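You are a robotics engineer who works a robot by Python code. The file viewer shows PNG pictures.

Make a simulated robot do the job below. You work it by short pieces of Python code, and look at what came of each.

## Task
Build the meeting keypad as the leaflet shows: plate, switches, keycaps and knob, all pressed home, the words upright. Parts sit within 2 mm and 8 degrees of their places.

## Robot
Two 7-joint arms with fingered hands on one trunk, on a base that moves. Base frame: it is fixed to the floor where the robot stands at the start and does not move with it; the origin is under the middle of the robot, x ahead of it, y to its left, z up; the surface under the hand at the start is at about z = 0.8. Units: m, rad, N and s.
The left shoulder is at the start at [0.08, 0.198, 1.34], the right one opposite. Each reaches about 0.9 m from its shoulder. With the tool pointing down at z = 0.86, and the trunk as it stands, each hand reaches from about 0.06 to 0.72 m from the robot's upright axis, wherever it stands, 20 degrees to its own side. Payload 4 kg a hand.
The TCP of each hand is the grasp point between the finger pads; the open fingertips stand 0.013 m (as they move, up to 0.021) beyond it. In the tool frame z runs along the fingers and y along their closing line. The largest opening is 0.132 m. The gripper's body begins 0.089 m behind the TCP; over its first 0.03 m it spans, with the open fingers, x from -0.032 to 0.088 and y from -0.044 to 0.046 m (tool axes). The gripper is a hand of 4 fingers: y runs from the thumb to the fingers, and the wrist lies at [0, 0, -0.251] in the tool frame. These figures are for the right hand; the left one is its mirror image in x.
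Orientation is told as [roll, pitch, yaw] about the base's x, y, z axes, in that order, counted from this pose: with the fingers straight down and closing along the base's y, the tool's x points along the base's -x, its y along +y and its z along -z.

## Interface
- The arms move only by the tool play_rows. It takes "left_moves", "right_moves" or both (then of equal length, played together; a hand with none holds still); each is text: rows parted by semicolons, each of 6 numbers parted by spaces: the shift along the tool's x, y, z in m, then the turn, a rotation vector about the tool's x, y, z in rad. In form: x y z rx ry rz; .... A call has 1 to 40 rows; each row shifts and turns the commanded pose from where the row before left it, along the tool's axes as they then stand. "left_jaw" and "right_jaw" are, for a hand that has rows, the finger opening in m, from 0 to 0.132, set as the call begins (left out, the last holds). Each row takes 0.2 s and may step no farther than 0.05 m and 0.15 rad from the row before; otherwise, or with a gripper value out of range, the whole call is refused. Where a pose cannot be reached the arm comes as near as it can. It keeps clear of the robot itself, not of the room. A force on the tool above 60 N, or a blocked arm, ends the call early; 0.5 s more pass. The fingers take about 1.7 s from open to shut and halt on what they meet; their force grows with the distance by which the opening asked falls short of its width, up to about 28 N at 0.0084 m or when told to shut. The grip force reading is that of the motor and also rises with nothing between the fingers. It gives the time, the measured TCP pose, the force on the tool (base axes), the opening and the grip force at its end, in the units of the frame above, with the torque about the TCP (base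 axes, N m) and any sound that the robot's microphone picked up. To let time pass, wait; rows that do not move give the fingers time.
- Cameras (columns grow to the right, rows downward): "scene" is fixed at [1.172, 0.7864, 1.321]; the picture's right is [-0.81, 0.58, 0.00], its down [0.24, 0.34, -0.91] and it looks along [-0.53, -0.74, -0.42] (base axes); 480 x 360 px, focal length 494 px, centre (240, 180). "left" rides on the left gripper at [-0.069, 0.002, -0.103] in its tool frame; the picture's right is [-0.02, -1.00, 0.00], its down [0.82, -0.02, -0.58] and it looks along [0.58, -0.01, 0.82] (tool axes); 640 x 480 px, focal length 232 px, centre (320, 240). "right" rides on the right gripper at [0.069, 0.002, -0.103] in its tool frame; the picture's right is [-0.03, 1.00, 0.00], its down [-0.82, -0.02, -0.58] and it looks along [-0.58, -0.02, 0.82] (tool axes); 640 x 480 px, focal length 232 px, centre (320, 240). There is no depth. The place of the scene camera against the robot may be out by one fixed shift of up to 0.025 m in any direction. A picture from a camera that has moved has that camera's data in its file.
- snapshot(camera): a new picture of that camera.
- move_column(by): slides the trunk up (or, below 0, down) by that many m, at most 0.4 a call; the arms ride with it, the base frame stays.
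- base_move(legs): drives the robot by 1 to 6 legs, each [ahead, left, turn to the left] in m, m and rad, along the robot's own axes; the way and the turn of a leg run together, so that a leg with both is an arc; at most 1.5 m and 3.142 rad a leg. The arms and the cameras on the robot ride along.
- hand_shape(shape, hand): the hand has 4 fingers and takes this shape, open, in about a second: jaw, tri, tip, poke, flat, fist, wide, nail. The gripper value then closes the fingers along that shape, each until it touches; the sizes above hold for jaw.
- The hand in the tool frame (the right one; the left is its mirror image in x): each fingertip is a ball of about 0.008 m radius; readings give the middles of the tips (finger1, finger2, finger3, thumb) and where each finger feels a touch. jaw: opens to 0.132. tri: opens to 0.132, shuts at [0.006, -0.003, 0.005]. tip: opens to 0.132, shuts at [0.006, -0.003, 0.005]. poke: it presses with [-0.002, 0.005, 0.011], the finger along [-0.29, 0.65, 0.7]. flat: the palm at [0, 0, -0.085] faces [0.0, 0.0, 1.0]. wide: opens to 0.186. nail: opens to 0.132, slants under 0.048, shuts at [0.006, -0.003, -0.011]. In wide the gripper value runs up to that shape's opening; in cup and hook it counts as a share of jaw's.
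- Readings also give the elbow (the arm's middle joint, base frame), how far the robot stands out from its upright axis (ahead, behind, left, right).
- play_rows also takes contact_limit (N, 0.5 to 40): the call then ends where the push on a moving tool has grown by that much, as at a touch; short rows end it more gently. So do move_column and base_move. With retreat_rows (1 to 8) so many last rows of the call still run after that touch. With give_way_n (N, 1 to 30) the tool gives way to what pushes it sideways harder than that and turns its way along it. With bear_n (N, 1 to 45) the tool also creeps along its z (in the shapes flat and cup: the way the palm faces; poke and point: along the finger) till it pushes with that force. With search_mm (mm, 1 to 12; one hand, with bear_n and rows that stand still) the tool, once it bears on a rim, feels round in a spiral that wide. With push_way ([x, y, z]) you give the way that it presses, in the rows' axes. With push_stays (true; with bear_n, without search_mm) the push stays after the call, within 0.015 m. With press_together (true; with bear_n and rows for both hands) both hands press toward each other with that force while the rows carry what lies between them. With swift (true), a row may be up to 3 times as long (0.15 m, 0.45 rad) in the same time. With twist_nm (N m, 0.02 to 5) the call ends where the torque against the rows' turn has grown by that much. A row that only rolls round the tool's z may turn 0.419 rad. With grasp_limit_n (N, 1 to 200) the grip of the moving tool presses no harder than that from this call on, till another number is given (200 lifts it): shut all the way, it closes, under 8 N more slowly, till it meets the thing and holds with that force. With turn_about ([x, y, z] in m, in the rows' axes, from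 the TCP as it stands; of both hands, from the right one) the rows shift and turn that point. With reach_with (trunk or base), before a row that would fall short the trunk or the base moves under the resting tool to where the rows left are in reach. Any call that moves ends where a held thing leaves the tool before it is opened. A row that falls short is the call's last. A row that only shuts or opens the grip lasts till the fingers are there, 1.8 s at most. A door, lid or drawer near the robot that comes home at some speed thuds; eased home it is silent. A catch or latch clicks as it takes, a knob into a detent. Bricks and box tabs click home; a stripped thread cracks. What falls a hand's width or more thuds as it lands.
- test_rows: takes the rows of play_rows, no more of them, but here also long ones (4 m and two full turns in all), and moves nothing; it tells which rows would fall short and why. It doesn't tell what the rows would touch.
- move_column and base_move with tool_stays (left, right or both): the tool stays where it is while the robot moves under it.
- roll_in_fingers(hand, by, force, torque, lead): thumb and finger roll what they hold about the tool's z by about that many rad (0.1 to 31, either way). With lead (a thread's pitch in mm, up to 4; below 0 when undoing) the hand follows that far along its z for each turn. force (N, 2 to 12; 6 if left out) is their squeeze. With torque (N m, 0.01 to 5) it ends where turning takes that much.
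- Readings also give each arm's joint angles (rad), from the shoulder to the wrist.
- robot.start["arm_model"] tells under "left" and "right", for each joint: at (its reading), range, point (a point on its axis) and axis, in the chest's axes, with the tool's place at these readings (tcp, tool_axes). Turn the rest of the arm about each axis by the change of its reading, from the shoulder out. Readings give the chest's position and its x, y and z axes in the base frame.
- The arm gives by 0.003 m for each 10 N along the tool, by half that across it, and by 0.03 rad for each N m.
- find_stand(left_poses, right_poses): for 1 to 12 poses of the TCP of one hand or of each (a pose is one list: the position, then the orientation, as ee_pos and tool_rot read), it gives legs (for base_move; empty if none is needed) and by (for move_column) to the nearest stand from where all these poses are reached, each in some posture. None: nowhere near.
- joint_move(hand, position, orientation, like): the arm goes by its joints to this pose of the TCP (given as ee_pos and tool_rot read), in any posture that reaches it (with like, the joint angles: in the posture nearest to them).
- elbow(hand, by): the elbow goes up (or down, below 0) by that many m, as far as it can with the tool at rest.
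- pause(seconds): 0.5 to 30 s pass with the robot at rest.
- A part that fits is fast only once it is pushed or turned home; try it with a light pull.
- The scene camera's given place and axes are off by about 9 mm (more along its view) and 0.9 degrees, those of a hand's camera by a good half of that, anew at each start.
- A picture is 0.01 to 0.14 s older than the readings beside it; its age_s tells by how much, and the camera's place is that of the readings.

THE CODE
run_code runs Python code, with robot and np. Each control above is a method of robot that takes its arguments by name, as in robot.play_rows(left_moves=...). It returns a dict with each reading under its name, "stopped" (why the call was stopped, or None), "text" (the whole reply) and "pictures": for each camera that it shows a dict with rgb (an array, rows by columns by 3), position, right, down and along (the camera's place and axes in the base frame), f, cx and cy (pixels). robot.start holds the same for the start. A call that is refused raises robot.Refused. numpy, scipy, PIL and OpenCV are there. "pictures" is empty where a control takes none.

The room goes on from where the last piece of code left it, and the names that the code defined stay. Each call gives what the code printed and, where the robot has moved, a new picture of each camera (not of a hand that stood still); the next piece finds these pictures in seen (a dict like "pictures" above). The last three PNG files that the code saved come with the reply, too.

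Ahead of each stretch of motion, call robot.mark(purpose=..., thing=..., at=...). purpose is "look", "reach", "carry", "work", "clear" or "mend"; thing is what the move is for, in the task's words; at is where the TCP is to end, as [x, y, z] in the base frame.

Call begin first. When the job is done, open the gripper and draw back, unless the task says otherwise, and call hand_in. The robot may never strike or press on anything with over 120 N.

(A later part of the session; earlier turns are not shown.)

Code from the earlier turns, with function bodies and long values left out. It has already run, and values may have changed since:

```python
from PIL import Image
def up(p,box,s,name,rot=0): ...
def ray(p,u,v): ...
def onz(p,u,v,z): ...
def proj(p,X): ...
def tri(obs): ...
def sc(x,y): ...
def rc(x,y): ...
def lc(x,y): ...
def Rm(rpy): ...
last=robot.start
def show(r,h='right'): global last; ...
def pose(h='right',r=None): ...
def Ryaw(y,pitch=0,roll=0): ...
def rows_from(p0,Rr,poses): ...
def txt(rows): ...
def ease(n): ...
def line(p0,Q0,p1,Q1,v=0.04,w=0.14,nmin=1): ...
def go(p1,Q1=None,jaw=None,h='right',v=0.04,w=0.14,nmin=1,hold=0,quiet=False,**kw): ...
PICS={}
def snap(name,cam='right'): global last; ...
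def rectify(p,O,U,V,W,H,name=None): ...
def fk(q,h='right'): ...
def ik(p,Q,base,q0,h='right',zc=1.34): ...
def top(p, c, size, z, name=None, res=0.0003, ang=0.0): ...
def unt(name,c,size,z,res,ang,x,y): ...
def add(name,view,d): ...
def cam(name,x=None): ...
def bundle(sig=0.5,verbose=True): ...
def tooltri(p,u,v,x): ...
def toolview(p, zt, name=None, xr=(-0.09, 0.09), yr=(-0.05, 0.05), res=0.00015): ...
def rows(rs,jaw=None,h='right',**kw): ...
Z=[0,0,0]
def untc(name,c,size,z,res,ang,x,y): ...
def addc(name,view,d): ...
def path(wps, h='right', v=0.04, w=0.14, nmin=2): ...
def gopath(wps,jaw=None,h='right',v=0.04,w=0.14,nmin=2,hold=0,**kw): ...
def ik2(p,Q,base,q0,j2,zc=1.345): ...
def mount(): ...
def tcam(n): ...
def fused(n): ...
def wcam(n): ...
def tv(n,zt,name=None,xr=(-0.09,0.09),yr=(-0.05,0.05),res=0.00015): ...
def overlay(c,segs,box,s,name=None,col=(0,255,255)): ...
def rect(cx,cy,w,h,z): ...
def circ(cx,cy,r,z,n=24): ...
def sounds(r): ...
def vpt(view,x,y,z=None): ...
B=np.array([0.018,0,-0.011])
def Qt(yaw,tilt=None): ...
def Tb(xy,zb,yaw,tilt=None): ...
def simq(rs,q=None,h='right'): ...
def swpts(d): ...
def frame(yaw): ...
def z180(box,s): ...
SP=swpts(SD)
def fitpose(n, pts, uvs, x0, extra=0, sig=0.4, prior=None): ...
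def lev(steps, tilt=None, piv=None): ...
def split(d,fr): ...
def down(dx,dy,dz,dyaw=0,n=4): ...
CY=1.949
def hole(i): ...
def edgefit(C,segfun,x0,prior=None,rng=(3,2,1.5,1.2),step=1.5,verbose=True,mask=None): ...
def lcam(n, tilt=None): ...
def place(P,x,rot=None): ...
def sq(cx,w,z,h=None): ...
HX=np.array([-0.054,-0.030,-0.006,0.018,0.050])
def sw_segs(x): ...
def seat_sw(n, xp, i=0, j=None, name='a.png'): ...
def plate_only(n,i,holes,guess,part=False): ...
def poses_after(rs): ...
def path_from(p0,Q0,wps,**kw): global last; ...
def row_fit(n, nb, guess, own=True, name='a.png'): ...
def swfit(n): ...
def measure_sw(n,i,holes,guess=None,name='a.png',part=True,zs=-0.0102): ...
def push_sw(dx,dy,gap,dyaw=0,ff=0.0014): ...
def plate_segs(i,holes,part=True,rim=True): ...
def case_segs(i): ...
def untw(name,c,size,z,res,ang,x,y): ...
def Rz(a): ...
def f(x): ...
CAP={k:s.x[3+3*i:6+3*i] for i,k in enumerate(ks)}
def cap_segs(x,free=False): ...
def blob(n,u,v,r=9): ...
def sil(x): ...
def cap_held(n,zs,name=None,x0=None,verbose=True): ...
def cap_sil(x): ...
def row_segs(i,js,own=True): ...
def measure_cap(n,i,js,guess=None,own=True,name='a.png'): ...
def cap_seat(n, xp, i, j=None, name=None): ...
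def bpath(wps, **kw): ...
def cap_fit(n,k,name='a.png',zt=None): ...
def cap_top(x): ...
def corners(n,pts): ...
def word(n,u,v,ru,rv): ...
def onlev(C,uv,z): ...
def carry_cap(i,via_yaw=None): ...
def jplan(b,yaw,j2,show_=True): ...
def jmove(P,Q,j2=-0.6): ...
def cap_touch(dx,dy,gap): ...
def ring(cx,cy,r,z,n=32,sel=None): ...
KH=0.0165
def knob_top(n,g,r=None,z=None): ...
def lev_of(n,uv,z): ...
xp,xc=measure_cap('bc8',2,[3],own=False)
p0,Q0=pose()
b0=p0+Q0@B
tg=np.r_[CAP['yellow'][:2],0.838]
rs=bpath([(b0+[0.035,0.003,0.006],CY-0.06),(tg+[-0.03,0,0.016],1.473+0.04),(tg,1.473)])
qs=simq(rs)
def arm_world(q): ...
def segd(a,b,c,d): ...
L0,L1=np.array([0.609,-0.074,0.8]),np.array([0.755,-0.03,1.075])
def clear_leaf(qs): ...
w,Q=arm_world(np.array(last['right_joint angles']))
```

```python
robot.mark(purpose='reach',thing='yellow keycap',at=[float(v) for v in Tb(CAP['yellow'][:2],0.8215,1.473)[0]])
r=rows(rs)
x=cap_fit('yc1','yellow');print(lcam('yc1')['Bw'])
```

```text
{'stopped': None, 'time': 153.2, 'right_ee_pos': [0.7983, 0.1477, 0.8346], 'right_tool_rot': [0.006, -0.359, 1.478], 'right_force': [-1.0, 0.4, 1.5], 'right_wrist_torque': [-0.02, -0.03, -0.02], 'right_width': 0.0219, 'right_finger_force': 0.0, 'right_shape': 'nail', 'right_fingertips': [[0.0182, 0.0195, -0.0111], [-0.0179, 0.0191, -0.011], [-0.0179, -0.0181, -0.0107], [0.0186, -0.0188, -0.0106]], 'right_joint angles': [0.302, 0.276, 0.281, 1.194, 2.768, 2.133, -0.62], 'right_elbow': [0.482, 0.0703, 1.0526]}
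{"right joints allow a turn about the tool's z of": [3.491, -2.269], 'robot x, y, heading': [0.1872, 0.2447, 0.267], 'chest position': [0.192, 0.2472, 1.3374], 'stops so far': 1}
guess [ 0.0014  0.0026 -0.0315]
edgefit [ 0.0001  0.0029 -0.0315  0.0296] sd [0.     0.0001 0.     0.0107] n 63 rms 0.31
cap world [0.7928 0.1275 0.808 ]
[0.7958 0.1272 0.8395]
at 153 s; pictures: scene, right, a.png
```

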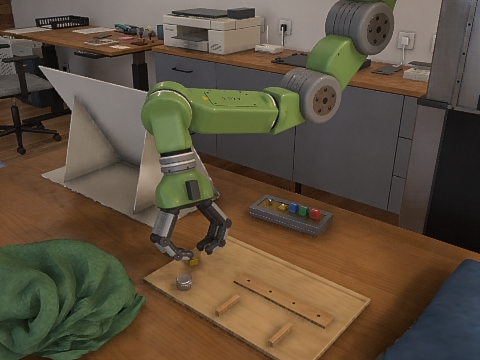

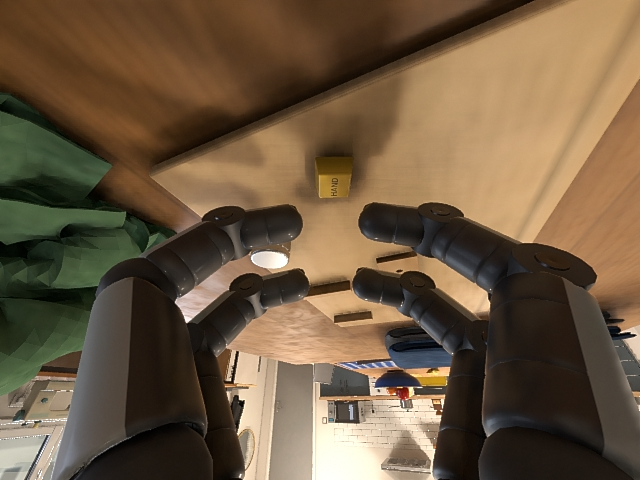

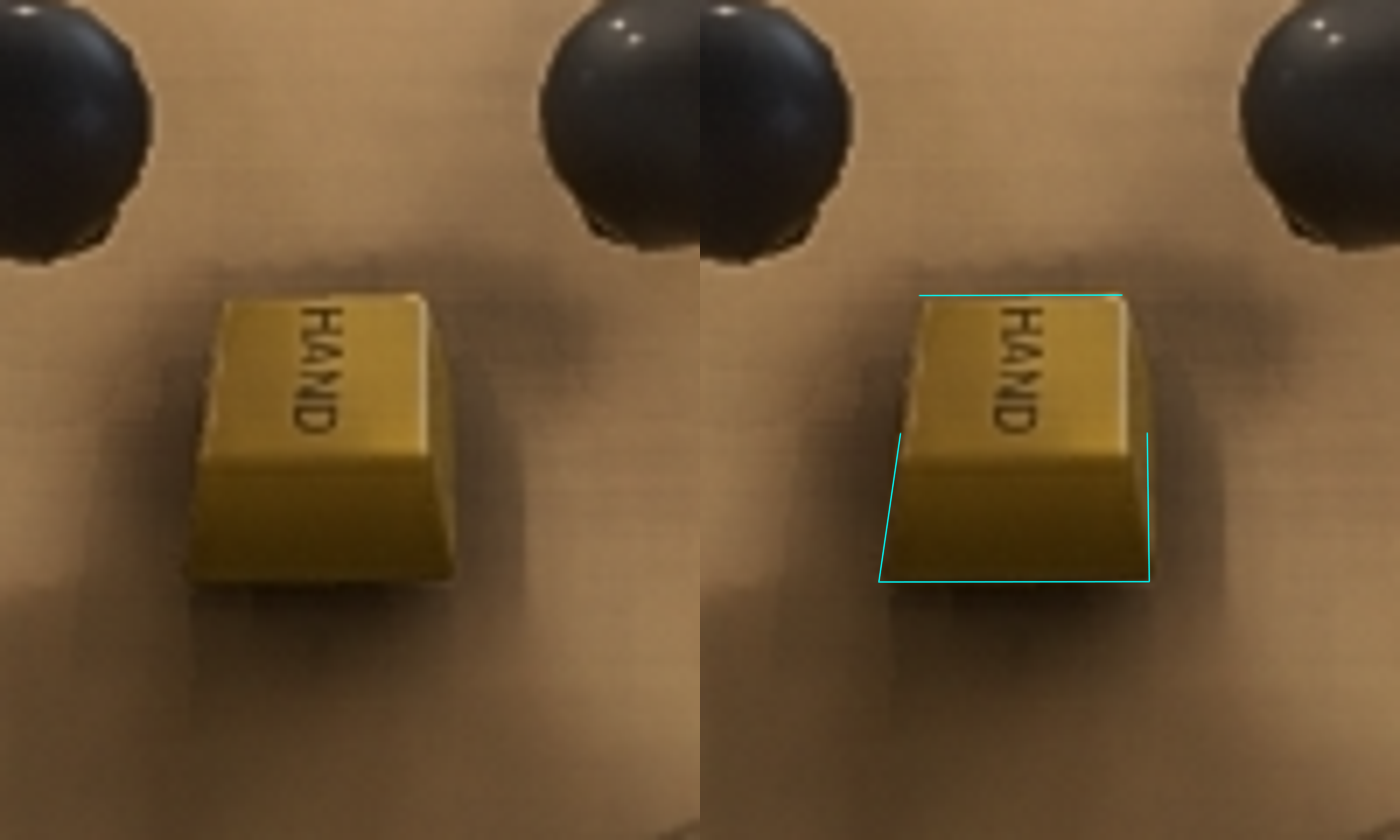

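```python
r=rows(lev(down(0.0001+0.0006,0.0029,-0.0315+0.0135,-0.02,n=5)),jaw=0.019,contact_limit=6)
snap('yc2');C=lcam('yc2');print(C['Bw']);zt=0.808-C['Bw'][2]
xb=edgefit(C,cap_sil,[-0.001,0,zt,0],rng=(4,3,2,1.2),prior=lambda x:[(x[2]-zt)/0.00003])
x=edgefit(C,cap_sil,[-0.002,0,-0.0155,0],rng=(4,3,2,1.2))
bx=np.array((290,170,360,240))
Image.fromarray(np.hstack([overlay(C,list(cap_sil(x)),bx,7),overlay(lcam('gc2'),[],bx,7)])).rotate(180).save('a.png')
```

```text
{'stopped': None, 'time': 154.5, 'right_ee_pos': [0.7951, 0.1478, 0.8166], 'right_tool_rot': [0.006, -0.359, 1.461], 'right_force': [1.1, 0.1, -0.9], 'right_wrist_torque': [-0.01, 0.0, 0.02], 'right_width': 0.0181, 'right_finger_force': 0.0, 'right_shape': 'nail', 'right_fingertips': [[0.0174, 0.0168, -0.0114], [-0.0187, 0.0164, -0.0107], [-0.0175, -0.0168, -0.0107], [0.0188, -0.0165, -0.0109]], 'right_joint angles': [0.304, 0.271, 0.25, 1.183, 2.81, 2.058, -0.579], 'right_elbow': [0.4768, 0.0694, 1.0484]}
{"right joints allow a turn about the tool's z of": [3.491, -2.443], 'robot x, y, heading': [0.1872, 0.2447, 0.267], 'chest position': [0.1918, 0.2472, 1.3374], 'stops so far': 1}
[0.7922 0.1273 0.8202]
edgefit [ 0.0004 -0.0016 -0.0122  0.0739] sd [0.0001 0.0002 0.     0.0289] n 44 rms 0.42
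edgefit [-0.0019 -0.0014 -0.0144  0.0098] sd [0.0003 0.0002 0.0003 0.0244] n 42 rms 0.29
at 154 s; pictures: scene, right, a.png
```

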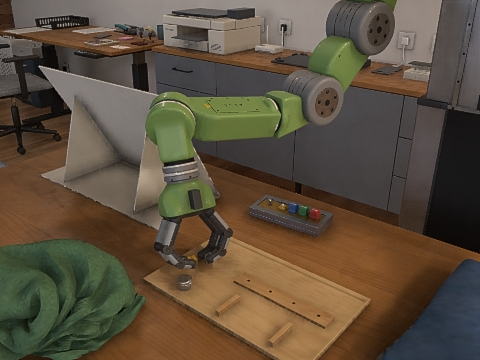

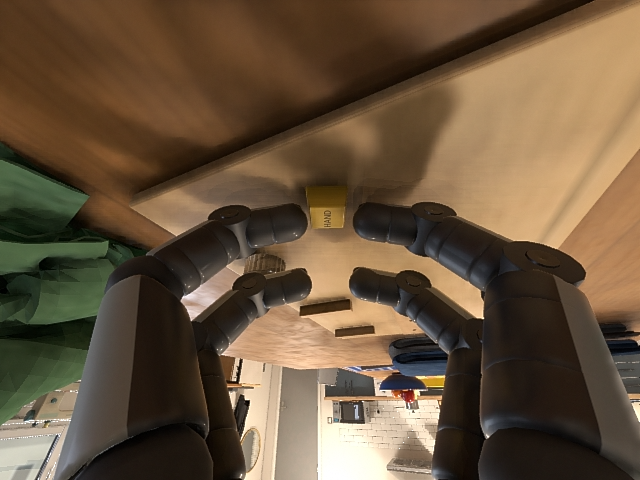

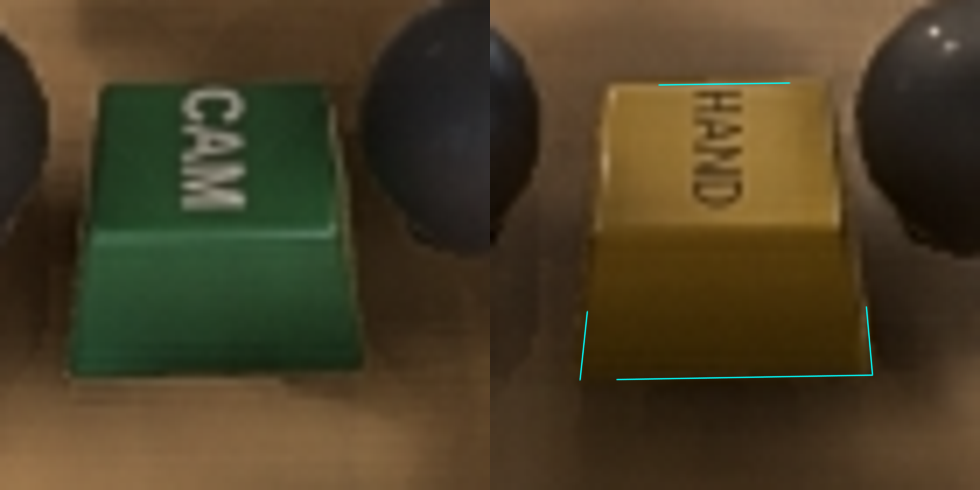

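```python
r=rows([Z,Z,Z],jaw=0.0,grasp_limit_n=7)
snap('yc3');C=lcam('yc3');print(C['Bw'])
x=edgefit(C,cap_sil,[-0.002,0,-0.0145,0],rng=(4,3,2,1.2))
xb=edgefit(C,cap_sil,[-0.001,0,-0.013,0],rng=(4,3,2,1.2),prior=lambda x:[(x[2]+0.013)/0.00003])
up(PICS['yc3'],(240,110,400,230),6,'a.png',180)
```

```text
{'stopped': None, 'time': 155.8, 'right_ee_pos': [0.7953, 0.1473, 0.8154], 'right_tool_rot': [0.004, -0.359, 1.461], 'right_force': [-0.5, -0.4, -0.6], 'right_mean force': [-0.22, 0.02, 0.26], 'right_wrist_torque': [0.01, -0.01, 0.03], 'right_width': 0.007, 'right_finger_force': 7.6, 'right_shape': 'nail', 'right_fingertips': [[0.0183, 0.0137, -0.0105], [-0.0171, 0.006, -0.0119], [-0.0183, -0.0066, -0.0119], [0.0185, -0.0144, -0.0105]], 'right_touch': [[0.0209, 0.0082, -0.0064], None, None, [0.0206, -0.0072, -0.0074]], 'right_joint angles': [0.304, 0.272, 0.248, 1.18, 2.812, 2.053, -0.579], 'right_elbow': [0.4805, 0.0679, 1.0494]}
{"right joints allow a turn about the tool's z of": [3.491, -2.443], 'robot x, y, heading': [0.1872, 0.2447, 0.267], 'chest position': [0.1916, 0.2472, 1.3374], 'stops so far': 1}
[0.7926 0.1273 0.8192]
edgefit [-0.0023  0.0004 -0.0125  0.0089] sd [0.0003 0.0001 0.0003 0.0154] n 47 rms 0.32
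edgefit [-0.0028  0.0005 -0.013   0.0078] sd [0.0001 0.0001 0.     0.0158] n 45 rms 0.28
at 156 s; pictures: scene, right, a.png
```

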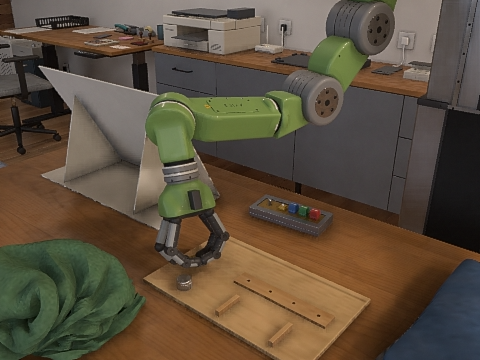

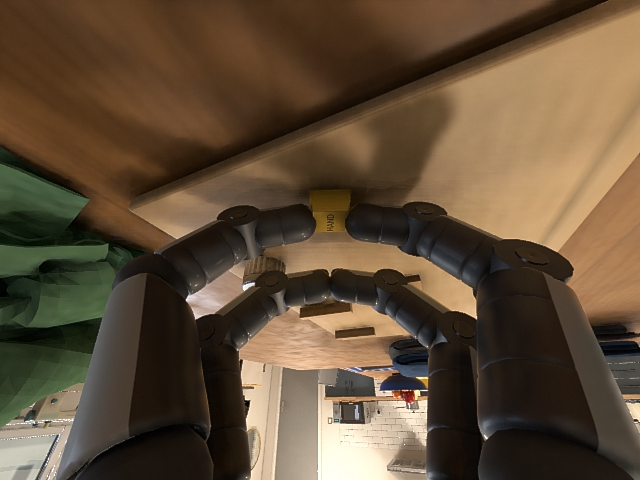

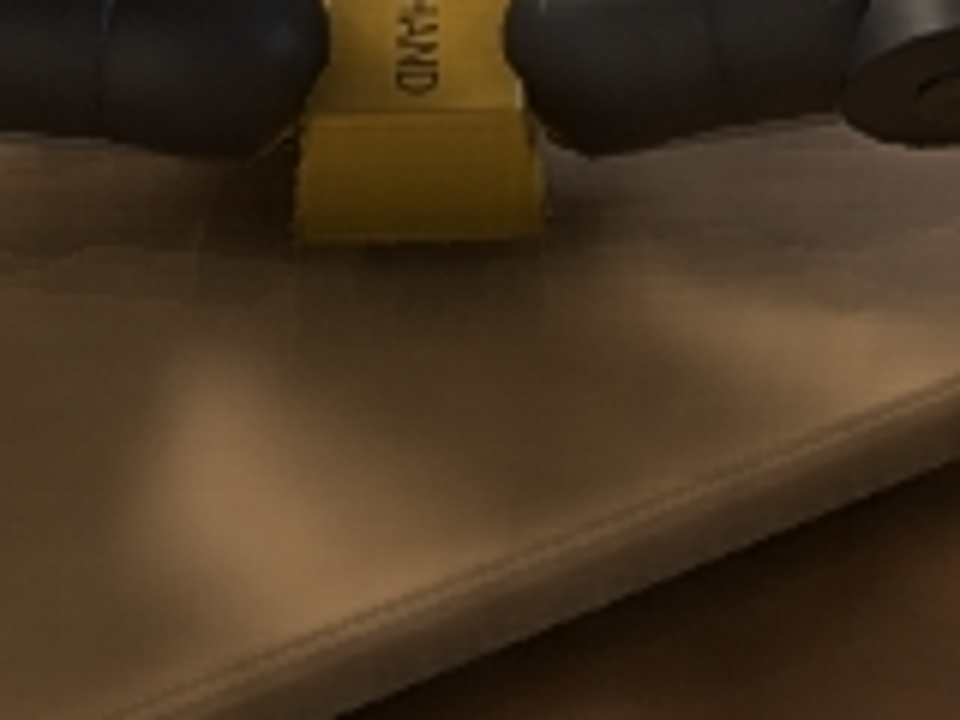

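```python
C=lcam('yc3');zt=-0.0113
HELD=edgefit(C,cap_sil,[-0.001,0,zt,0],rng=(4,3,2,1.2),prior=lambda x:[(x[2]-zt)/0.00003])
robot.mark(purpose='carry',thing='yellow keycap',at=[float(v) for v in Tb(hole(3),0.839,CY)[0]])
r=rows(lev([(0,0,.003),(0,0,.006),(0,0,.009)]))
snap('yc4');C=lcam('yc4');x0=HELD[0]
HELD=edgefit(C,cap_sil,HELD,rng=(4,3,2,1.2),prior=lambda x:[(x[0]-x0)/0.00003])
edgefit(C,cap_sil,HELD,rng=(4,3,2,1.2))
up(PICS['yc4'],(240,130,400,250),6,'a.png',180)
rs,qs=carry_cap(3);print(clear_leaf(qs))
```

```text
edgefit [-0.0012  0.0003 -0.0113  0.0023] sd [0.0001 0.0001 0.     0.0157] n 43 rms 0.23
{'stopped': None, 'time': 156.9, 'right_ee_pos': [0.795, 0.1473, 0.8323], 'right_tool_rot': [0.001, -0.36, 1.461], 'right_force': [0.0, 0.3, 0.4], 'right_wrist_torque': [0.01, 0.01, 0.02], 'right_width': 0.0052, 'right_finger_force': 7.2, 'right_shape': 'nail', 'right_fingertips': [[0.0186, 0.0129, -0.0115], [-0.0171, 0.006, -0.0119], [-0.0183, -0.0066, -0.0119], [0.0189, -0.0138, -0.0108]], 'right_touch': [[0.0192, 0.0081, -0.009], None, None, [0.0198, -0.0075, -0.0071]], 'right_joint angles': [0.302, 0.257, 0.284, 1.211, 2.772, 2.126, -0.6], 'right_elbow': [0.4785, 0.072, 1.0537]}
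{"right joints allow a turn about the tool's z of": [3.491, -2.443], 'robot x, y, heading': [0.1872, 0.2447, 0.267], 'chest position': [0.1916, 0.2472, 1.3374], 'stops so far': 1}
edgefit [-0.0012  0.001  -0.0119  0.0076] sd [0.     0.0001 0.0001 0.0198] n 45 rms 0.3
edgefit [-0.0024  0.001  -0.013   0.0166] sd [0.0003 0.0001 0.0003 0.0165] n 48 rms 0.2
10 [ 0.31 -0.65  0.32  1.26  2.3   2.19 -1.63] [ 0.5   0.21  0.79  1.71  2.73  2.74 -0.65] [ 0.5  -0.65  0.76  1.71  2.33  2.68 -1.63]
[0.084 0.084 0.078]
at 157 s; pictures: scene, right, a.png
```

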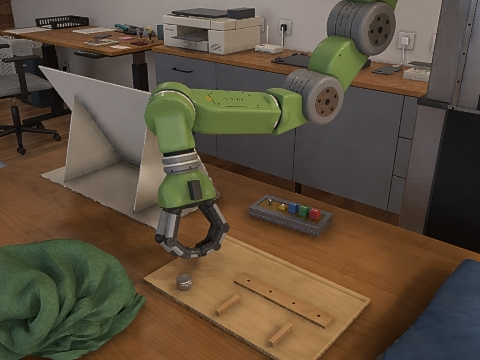

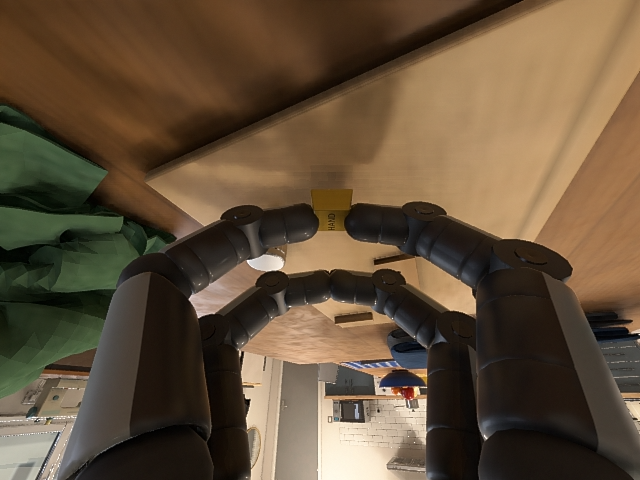

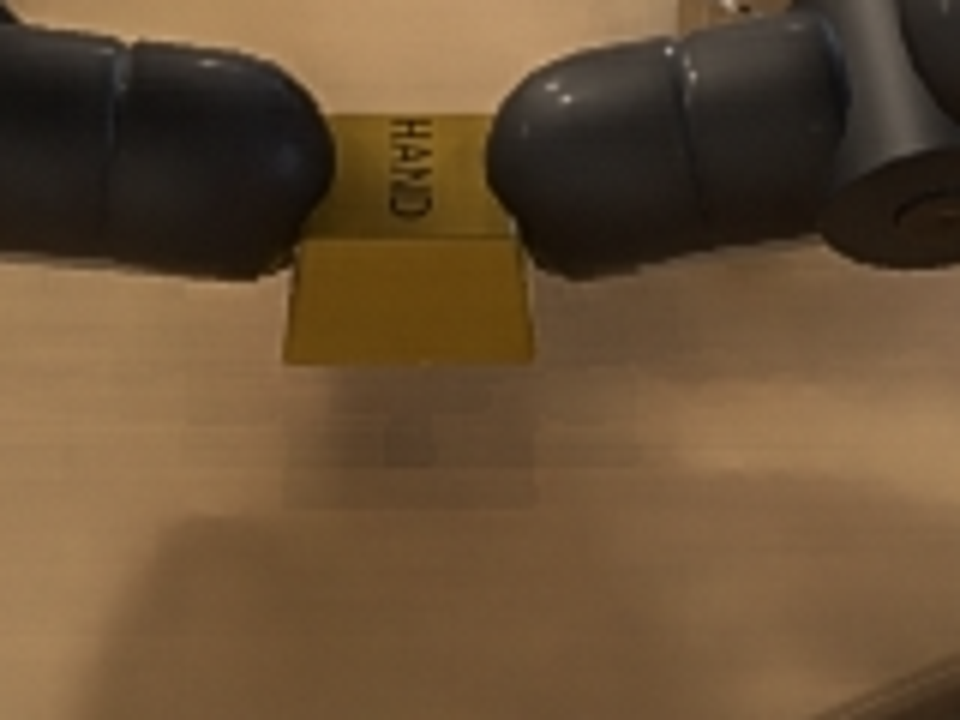

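```python
r=rows(rs)
snap('yc5');C=lcam('yc5');g=C['F'].T@(np.r_[hole(3),0.8205]-C['Bw']);print(g)
up(PICS['yc5'],(220,10,440,290),4,'a.png',180)
```

```text
{'stopped': None, 'time': 159.3, 'right_ee_pos': [0.5373, 0.0995, 0.8448], 'right_tool_rot': [0.0, -0.344, 1.944], 'right_force': [-0.1, 0.8, -0.6], 'right_wrist_torque': [0.04, -0.01, 0.0], 'right_width': 0.0051, 'right_finger_force': 6.9, 'right_shape': 'nail', 'right_fingertips': [[0.0186, 0.0129, -0.0115], [-0.0171, 0.006, -0.0119], [-0.0183, -0.0066, -0.0119], [0.0189, -0.0138, -0.0108]], 'right_touch': [[0.0198, 0.0081, -0.0087], None, None, [0.02, -0.0065, -0.0075]], 'right_joint angles': [0.489, -0.653, 0.759, 1.714, 2.332, 2.667, -1.613], 'right_elbow': [0.2702, 0.0879, 1.0432]}
{"right joints allow a turn about the tool's z of": [4.712, -0.524], 'robot x, y, heading': [0.1872, 0.2447, 0.267], 'chest position': [0.1893, 0.2467, 1.3375], 'stops so far': 1}
[ 0.0008 -0.0002 -0.0293]
at 159 s; pictures: scene, right, a.png
```

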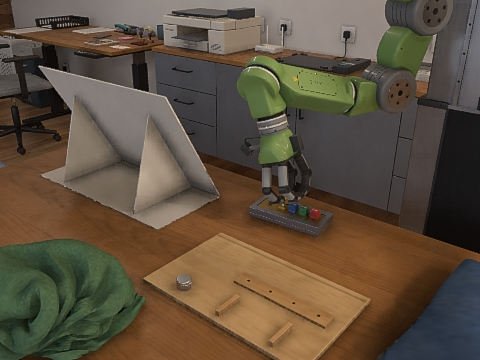

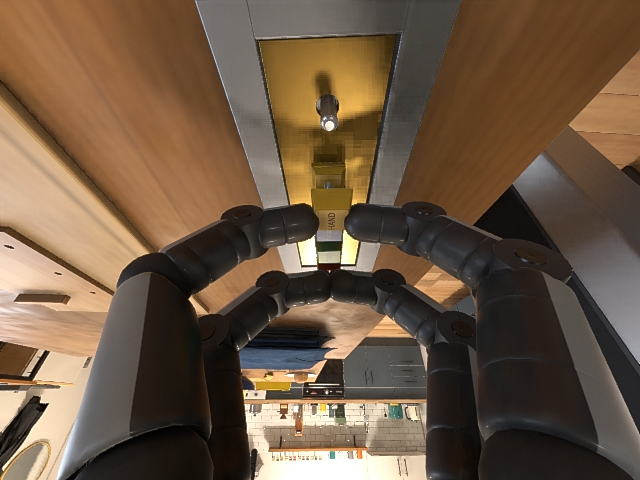

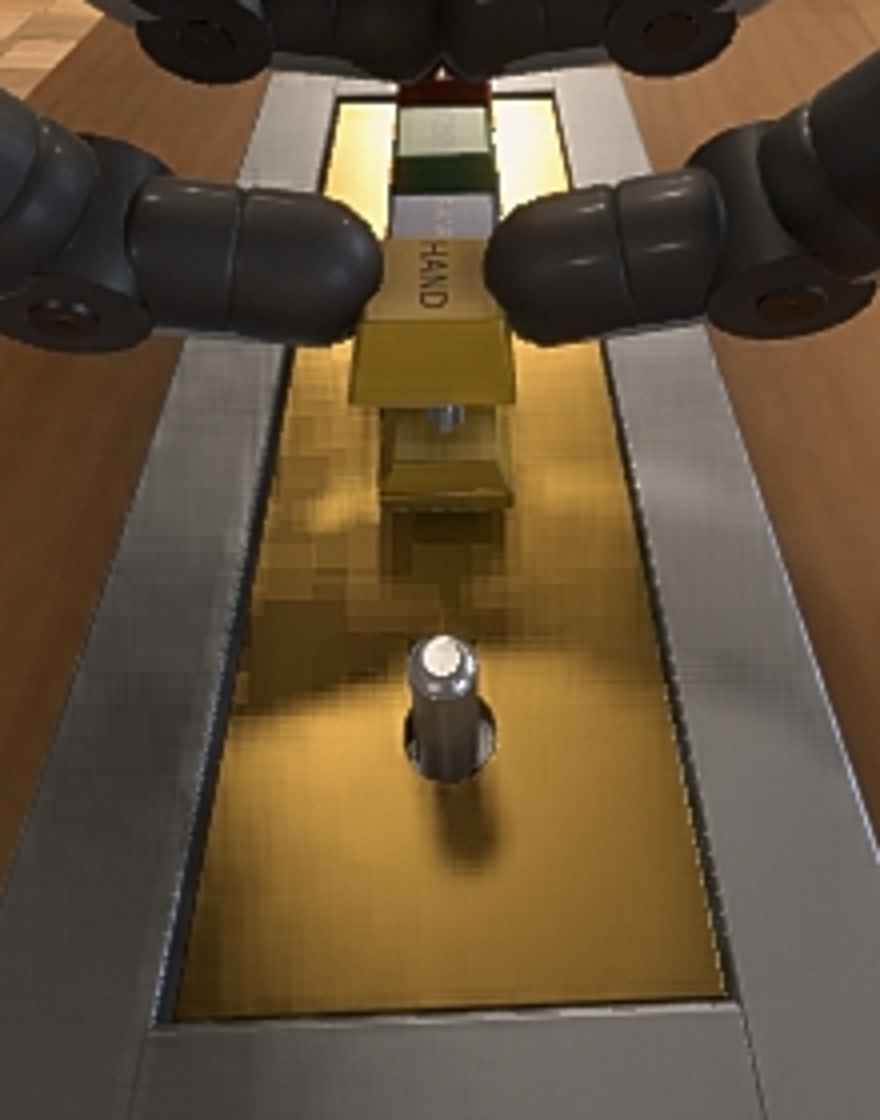

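```python
P={k:np.array(v) for k,v in SP.items()};print(P)
def poly(c_,ks=None):
    ks=range(len(c_)-1) if ks is None else ks
    return [np.array((c_[k],c_[k+1])) for k in ks]
# calibrate round hole and shaft top against the switch row
XP={}
for n,g in(('bc5',[0.0004,-0.0012,-0.0284]),('bc6',[-0.0014,-0.0005,-0.0254]),('bc7',[-0.0007,0.0004,-0.0203]),('bc8',[-0.0005,-0.0008,-0.0356])):
    C=lcam(n);xp=edgefit(C,row_segs(2,[3],False),np.r_[g,-0.004],rng=(2,1.2),verbose=False);XP[n]=xp
    def fh(x): return place(np.array(poly(circ(x[0],x[1],x[2],0,16),[0,1,2,3,4,11,12,13,14,15])).reshape(-1,3),xp).reshape(-1,2,3)
    h=edgefit(C,fh,[0.056,0,0.0042],rng=(3,2,1.2),verbose=False)
    def ft(x): return place(np.array(poly(circ(x[0],x[1],x[2],0.0131,10))).reshape(-1,3),xp).reshape(-1,2,3)
    t=edgefit(C,ft,[0.056,0,0.0016],rng=(3,2,1.2),verbose=False)
    print(n,np.round(h*1000,2),np.round(t*1000,2))
Image.fromarray(overlay(C,list(fh(h))+list(ft(t)),np.array((290,0,360,60)),12)).rotate(180).save('a.png')
```

```text
{'tFL': array([-0.006,  0.006,  0.006]), 'tFR': array([-0.006, -0.006,  0.006]), 'tNL': array([0.006, 0.006, 0.006]), 'tNR': array([ 0.006, -0.006,  0.006]), 'fNL': array([0.0078, 0.0078, 0.0025]), 'fNR': array([ 0.0078, -0.0078,  0.0025]), 'bNL': array([0.0078, 0.0078, 0.    ]), 'bNR': array([ 0.0078, -0.0078,  0.    ]), 'lNL': array([ 0.0069,  0.0069, -0.005 ]), 'lNR': array([ 0.0069, -0.0069, -0.005 ]), 'st': array([0.  , 0.  , 0.01])}
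bc5 [56.   -0.23  4.44] [55.83 -0.07  1.89]
bc6 [56.09 -0.2   4.37] [55.81 -0.02  1.85]
bc7 [56.13 -0.32  4.4 ] [56.32 -0.03  1.95]
bc8 [55.99 -0.12  4.42] [56.09  0.12  1.99]
at 159 s; pictures: a.png
```

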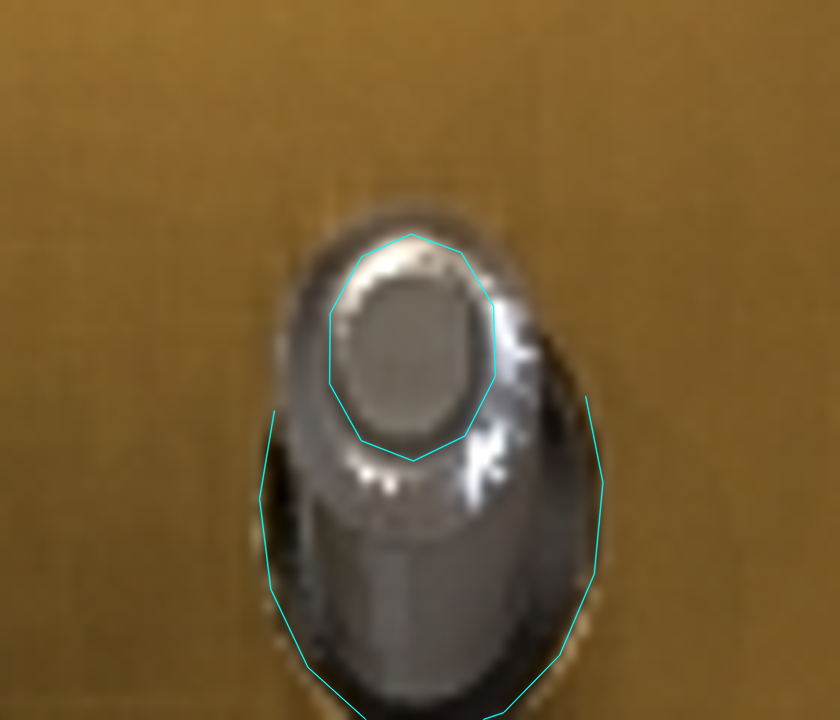

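```python
def segs3(i=3,own=True):
    sg=[]
    o=np.array([HX[3]-HX[i],0,0])
    if own: sg+=[np.array((P['bNL'],P['bNR']))+o,np.array((P['fNL'],P['fNL']-[0.005,0,0]))+o,np.array((P['fNR'],P['fNR']-[0.005,0,0]))+o]
    for sy in(-1,1): sg.append(np.array(([0.0,sy*0.0356,0.0025],[min(0.055,0.075-HX[i]),sy*0.0356,0.0025])))
    sg+=poly(circ(0.050-HX[i],-0.0002,0.0044,0,16),[0,1,2,3,12,13,14,15])
    sg+=poly(circ(0.050-HX[i],0,0.0018,0.0131,6))
    sg=np.array(sg).reshape(-1,3)
    return lambda x:place(sg,x).reshape(-1,2,3)
def measure3(n,guess=None,own=True):
    if n not in PICS: snap(n)
    C=lcam(n)
    if guess is None: guess=C['F'].T@(np.r_[hole(3),0.8205]-C['Bw'])
    print('guess',guess)
    fn=segs3(3,own);xp=edgefit(C,fn,np.r_[guess,0],rng=(5,3,2,1.2))
    xc=edgefit(C,cap_sil,HELD,prior=lambda x:[(x[0]-HELD[0])/0.00003,x[3]/0.02])
    print('stem top - cap bottom',xp[:3]+[0,0,0.010]-xc[:3],'world yaw',-(xp[3]-xc[3]),'hole world',C['Bw']+C['F']@xp[:3])
    bx=np.array((270,80,390,250));sg=list(fn(xp))+list(cap_sil(xc))+[place(circ(0,0,.0005,0.010),xp)]
    Image.fromarray(np.hstack([overlay(C,sg,bx,6),overlay(C,[],bx,6)])).rotate(180).save('a.png')
    return xp,xc
xp,xc=measure3('yc5')
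```

```text
guess [ 0.0008 -0.0002 -0.0293]
edgefit [ 0.0005 -0.0003 -0.0292 -0.0017] sd [0.     0.     0.     0.0012] n 264 rms 0.31
edgefit [-0.0012  0.0012 -0.0124 -0.0213] sd [0.     0.0001 0.0001 0.0139] n 47 rms 0.39
stem top - cap bottom [ 0.0017 -0.0015 -0.0068] world yaw -0.019562268277248072 hole world [0.5448 0.0799 0.8206]
at 159 s; pictures: a.png
```

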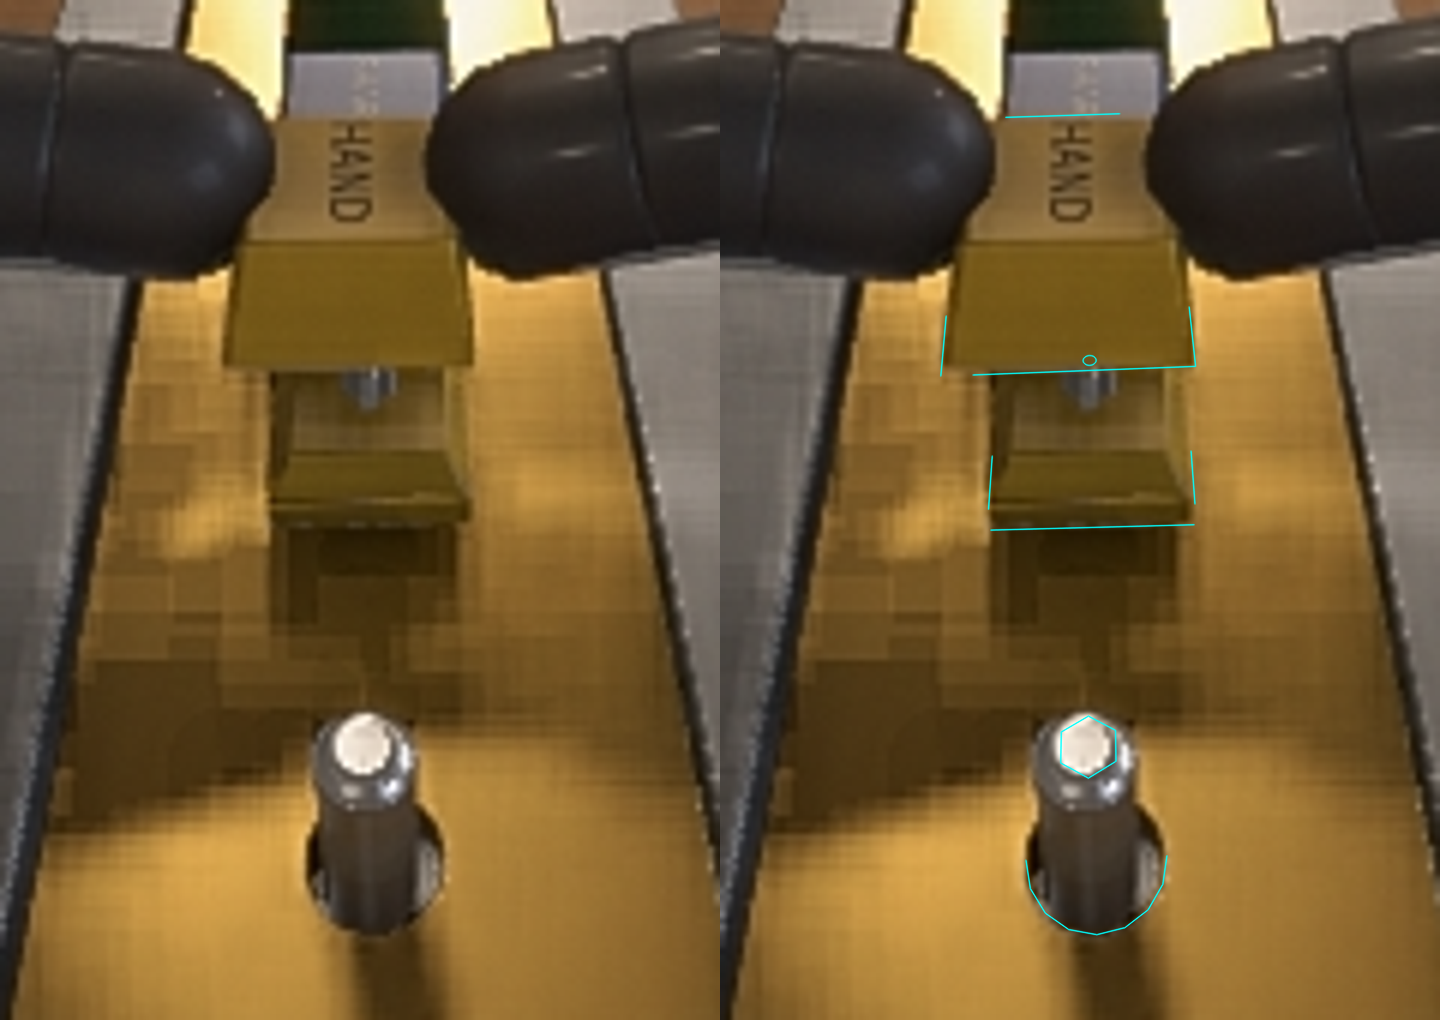

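```python
HELD=np.array([-0.0012,0.0011,-0.0121,0.0])
r=cap_touch(0.0014,-0.0015,0.0068)
xp,xc=measure3('yc6',own=False)
```

```text
{'stopped': None, 'time': 160.5, 'right_ee_pos': [0.5382, 0.0982, 0.8368], 'right_tool_rot': [0.002, -0.342, 1.944], 'right_force': [-0.9, 0.6, 0.1], 'right_wrist_torque': [-0.01, -0.02, -0.02], 'right_width': 0.0052, 'right_finger_force': 6.5, 'right_shape': 'nail', 'right_fingertips': [[0.0186, 0.0129, -0.0115], [-0.0171, 0.006, -0.0119], [-0.0183, -0.0066, -0.0119], [0.0189, -0.0138, -0.0108]], 'right_touch': [[0.0199, 0.008, -0.008], None, None, [0.02, -0.007, -0.0079]], 'right_joint angles': [0.49, -0.63, 0.726, 1.709, 2.356, 2.632, -1.592], 'right_elbow': [0.2712, 0.0873, 1.0415]}
{"right joints allow a turn about the tool's z of": [4.712, -0.873], 'robot x, y, heading': [0.1872, 0.2447, 0.267], 'chest position': [0.1895, 0.2468, 1.3375], 'stops so far': 1}
guess [ 0.0002  0.0007 -0.0207]
edgefit [-0.0011  0.0008 -0.0212 -0.0032] sd [0.     0.     0.     0.0012] n 242 rms 0.21
edgefit [-0.0012  0.0012 -0.0122 -0.0177] sd [0.     0.0001 0.0001 0.0125] n 48 rms 0.27
stem top - cap bottom [ 0.0001 -0.0003  0.001 ] world yaw -0.01451075981864678 hole world [0.5442 0.0808 0.82  ]
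at 161 s; pictures: scene, right, a.png
```

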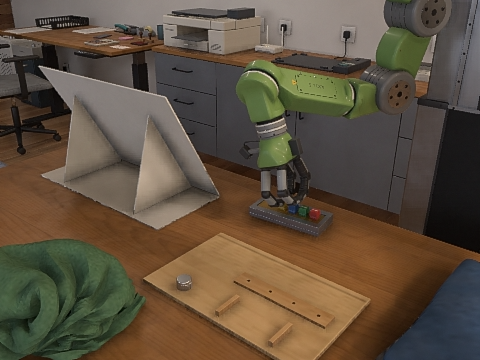

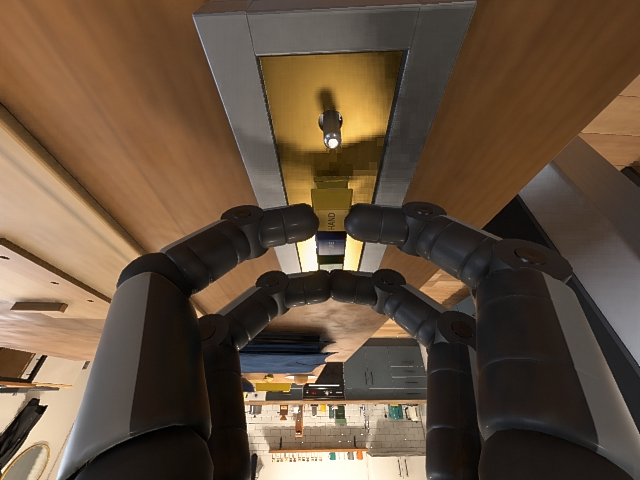

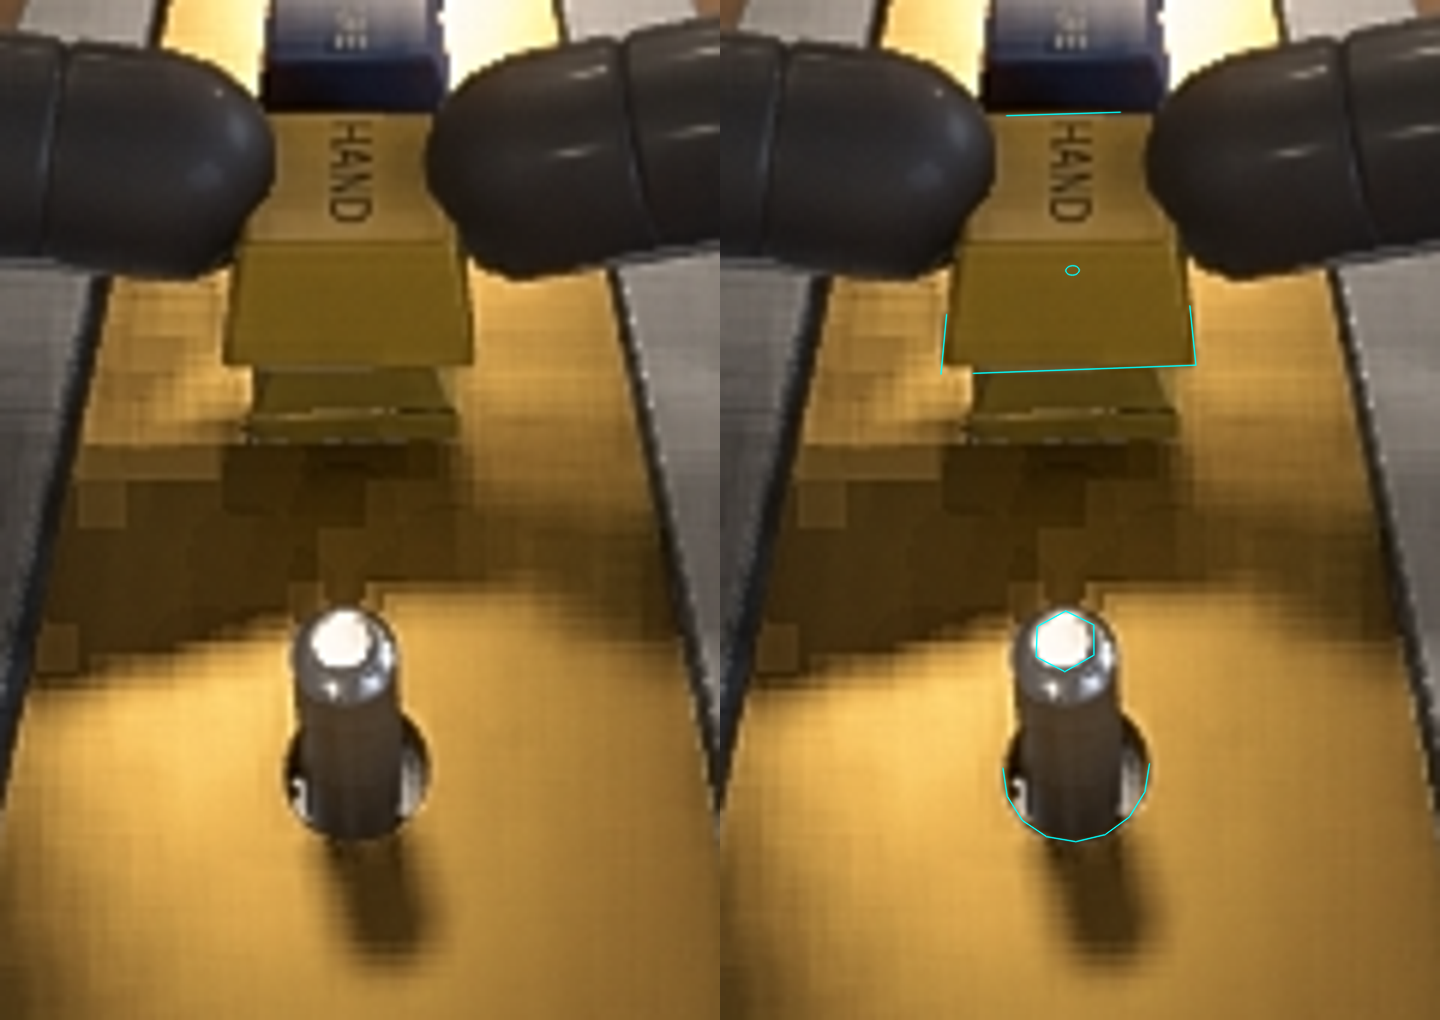

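```python
robot.mark(purpose='work',thing='yellow keycap',at=[0.538,0.098,0.833])
r=rows(lev([(0,-0.0002,-0.0012)]+[(0,0,-0.0012)]*11),contact_limit=16)
snap('yc7');g=lcam('yc7');xp,xc=measure3('yc7',own=False,guess=np.array([-0.001,0.0008,0.8201-g['Bw'][2]]));cap_seat('yc7',xp,3)
```

```text
{'stopped': "stopped in row 12 (right hand): the force on the tool changed by as much as was asked; the commanded pose now lies on the row's line, as far along as the tool got", 'time': 163.4, 'right_ee_pos': [0.5389, 0.0986, 0.8329], 'right_tool_rot': [0.002, -0.338, 1.942], 'right_force': [-2.0, -0.5, 3.9], 'right_wrist_torque': [-0.11, -0.03, -0.05], 'right_width': 0.0058, 'right_finger_force': 7.2, 'right_shape': 'nail', 'right_fingertips': [[0.0185, 0.0141, -0.0113], [-0.0171, 0.006, -0.0119], [-0.0183, -0.0066, -0.0119], [0.0189, -0.0138, -0.0108]], 'right_touch': [[0.0208, 0.0088, -0.0077], None, None, [0.0224, -0.0067, -0.0054]], 'right_joint angles': [0.487, -0.616, 0.7, 1.714, 2.377, 2.604, -1.566], 'right_elbow': [0.27, 0.0833, 1.0368]}
{"right joints allow a turn about the tool's z of": [4.712, -1.396], 'robot x, y, heading': [0.1872, 0.2447, 0.267], 'chest position': [0.189, 0.2466, 1.3374], 'heard': 'snap', 'stops so far': 1, 'stopped in row 12 (right hand)': "the force on the tool changed by as much as was asked; the commanded pose now lies on the row's line, as far along as the tool got"}
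guess [-0.001   0.0008 -0.0171]
edgefit [-0.001   0.0012 -0.016  -0.0013] sd [0.     0.     0.     0.0012] n 253 rms 0.3
edgefit [-0.0012  0.0016 -0.0113  0.0043] sd [0.     0.0001 0.0001 0.0129] n 39 rms 0.4
stem top - cap bottom [ 0.0002 -0.0004  0.0053] world yaw 0.005639566295588763 hole world [0.5451 0.0796 0.8211]
cap 3 underside over plate [0.0069 0.0003]
at 163 s; pictures: scene, right, a.png
```

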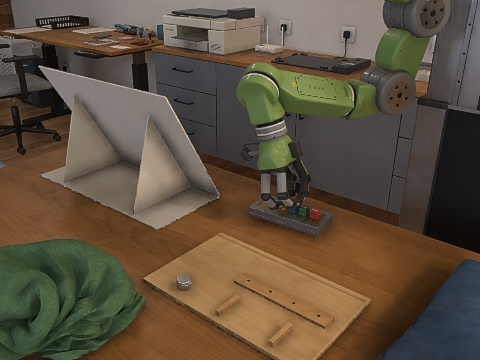

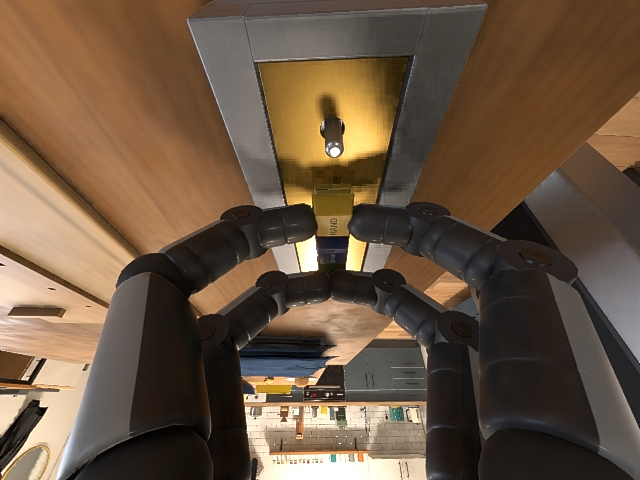

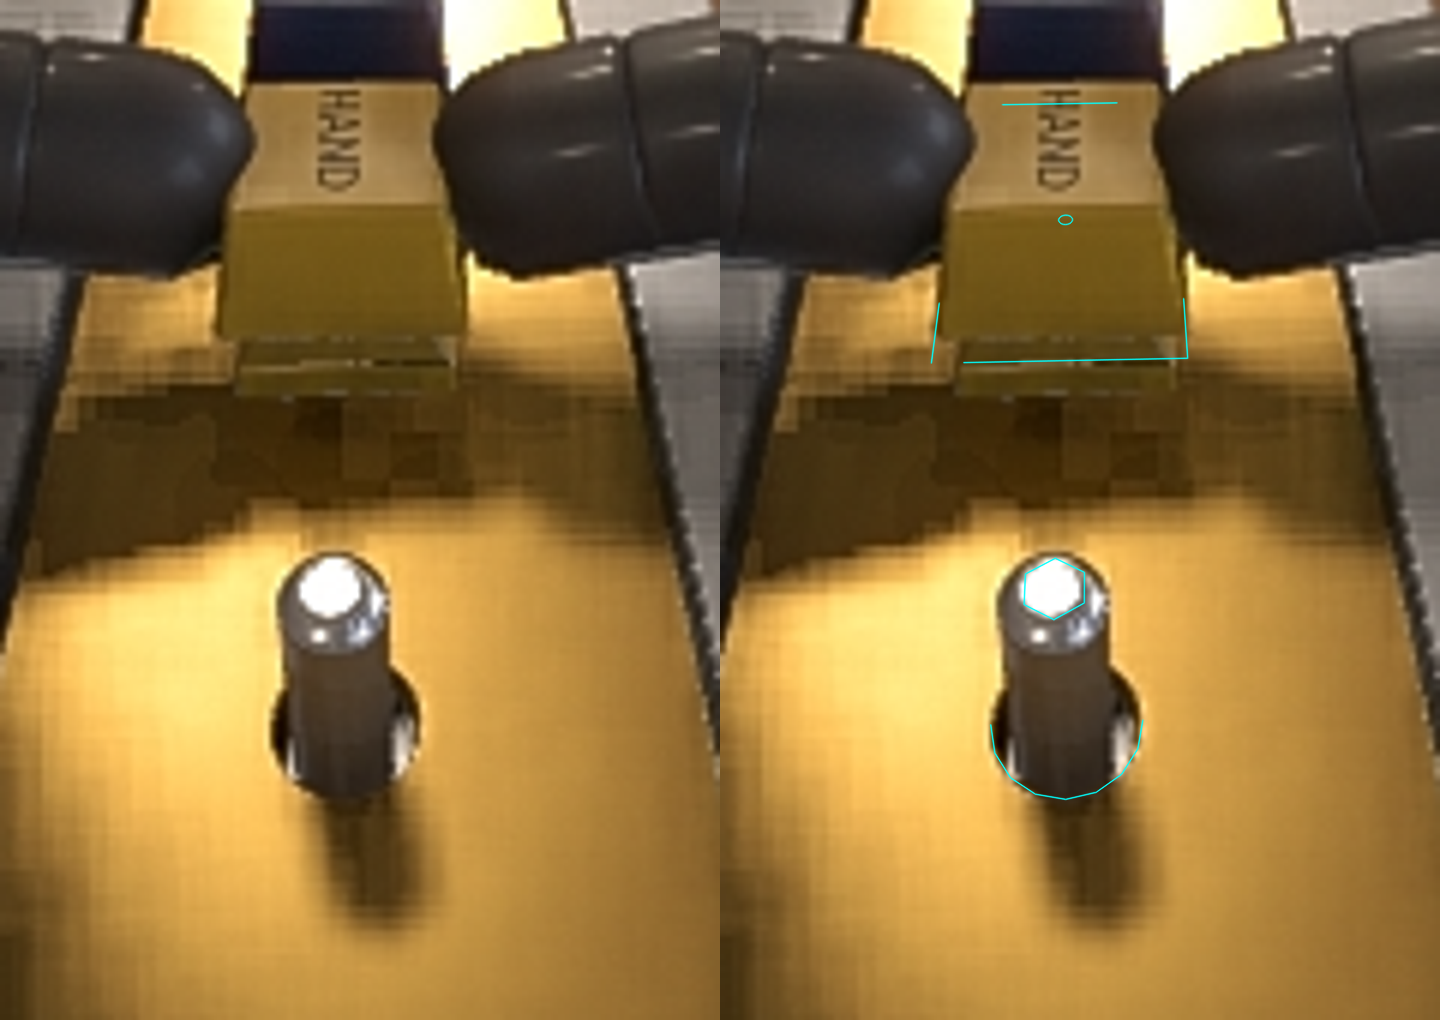

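```python
robot.mark(purpose='clear',thing='yellow keycap',at=[0.539,0.0986,0.851])
r=rows(lev([(0,0,.001),(0,0,.006),(0,0,.011)]),jaw=0.034)
snap('yc8');xp,xc=measure3('yc8',own=False);cap_seat('yc8',xp,3)
print(KH)
up(PICS['bc3'],(100,0,400,300),3,'b.png',180)
up(PICS['yc8'],(160,130,500,330),3,'c.png',180)
```

```text
{'stopped': None, 'time': 167.1, 'right_ee_pos': [0.5395, 0.098, 0.8481], 'right_tool_rot': [0.002, -0.348, 1.944], 'right_force': [0.0, 0.5, 0.9], 'right_wrist_torque': [0.0, 0.02, 0.02], 'right_width': 0.0333, 'right_finger_force': 0.1, 'right_shape': 'nail', 'right_fingertips': [[0.0182, 0.0248, -0.0117], [-0.018, 0.0253, -0.011], [-0.0173, -0.0241, -0.0115], [0.0186, -0.0254, -0.0103]], 'right_joint angles': [0.496, -0.658, 0.785, 1.698, 2.316, 2.693, -1.635], 'right_elbow': [0.2746, 0.0854, 1.0431]}
{"right joints allow a turn about the tool's z of": [4.712, -0.698], 'robot x, y, heading': [0.1872, 0.2447, 0.267], 'chest position': [0.1895, 0.2467, 1.3375], 'stops so far': 1}
guess [-0.0012  0.0007 -0.0323]
edgefit [-0.0007  0.0011 -0.0321 -0.0021] sd [0.     0.     0.     0.0013] n 230 rms 0.29
edgefit [-0.0012  0.002  -0.013   0.0191] sd [0.     0.0001 0.0001 0.0117] n 43 rms 0.22
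stem top - cap bottom [ 0.0005 -0.0009 -0.0091] world yaw 0.021182844085614858 hole world [0.5446 0.079  0.8207]
cap 3 underside over plate [0.0067 0.0002]
0.0165
at 167 s; pictures: scene, right, a.png, b.png, c.png
```

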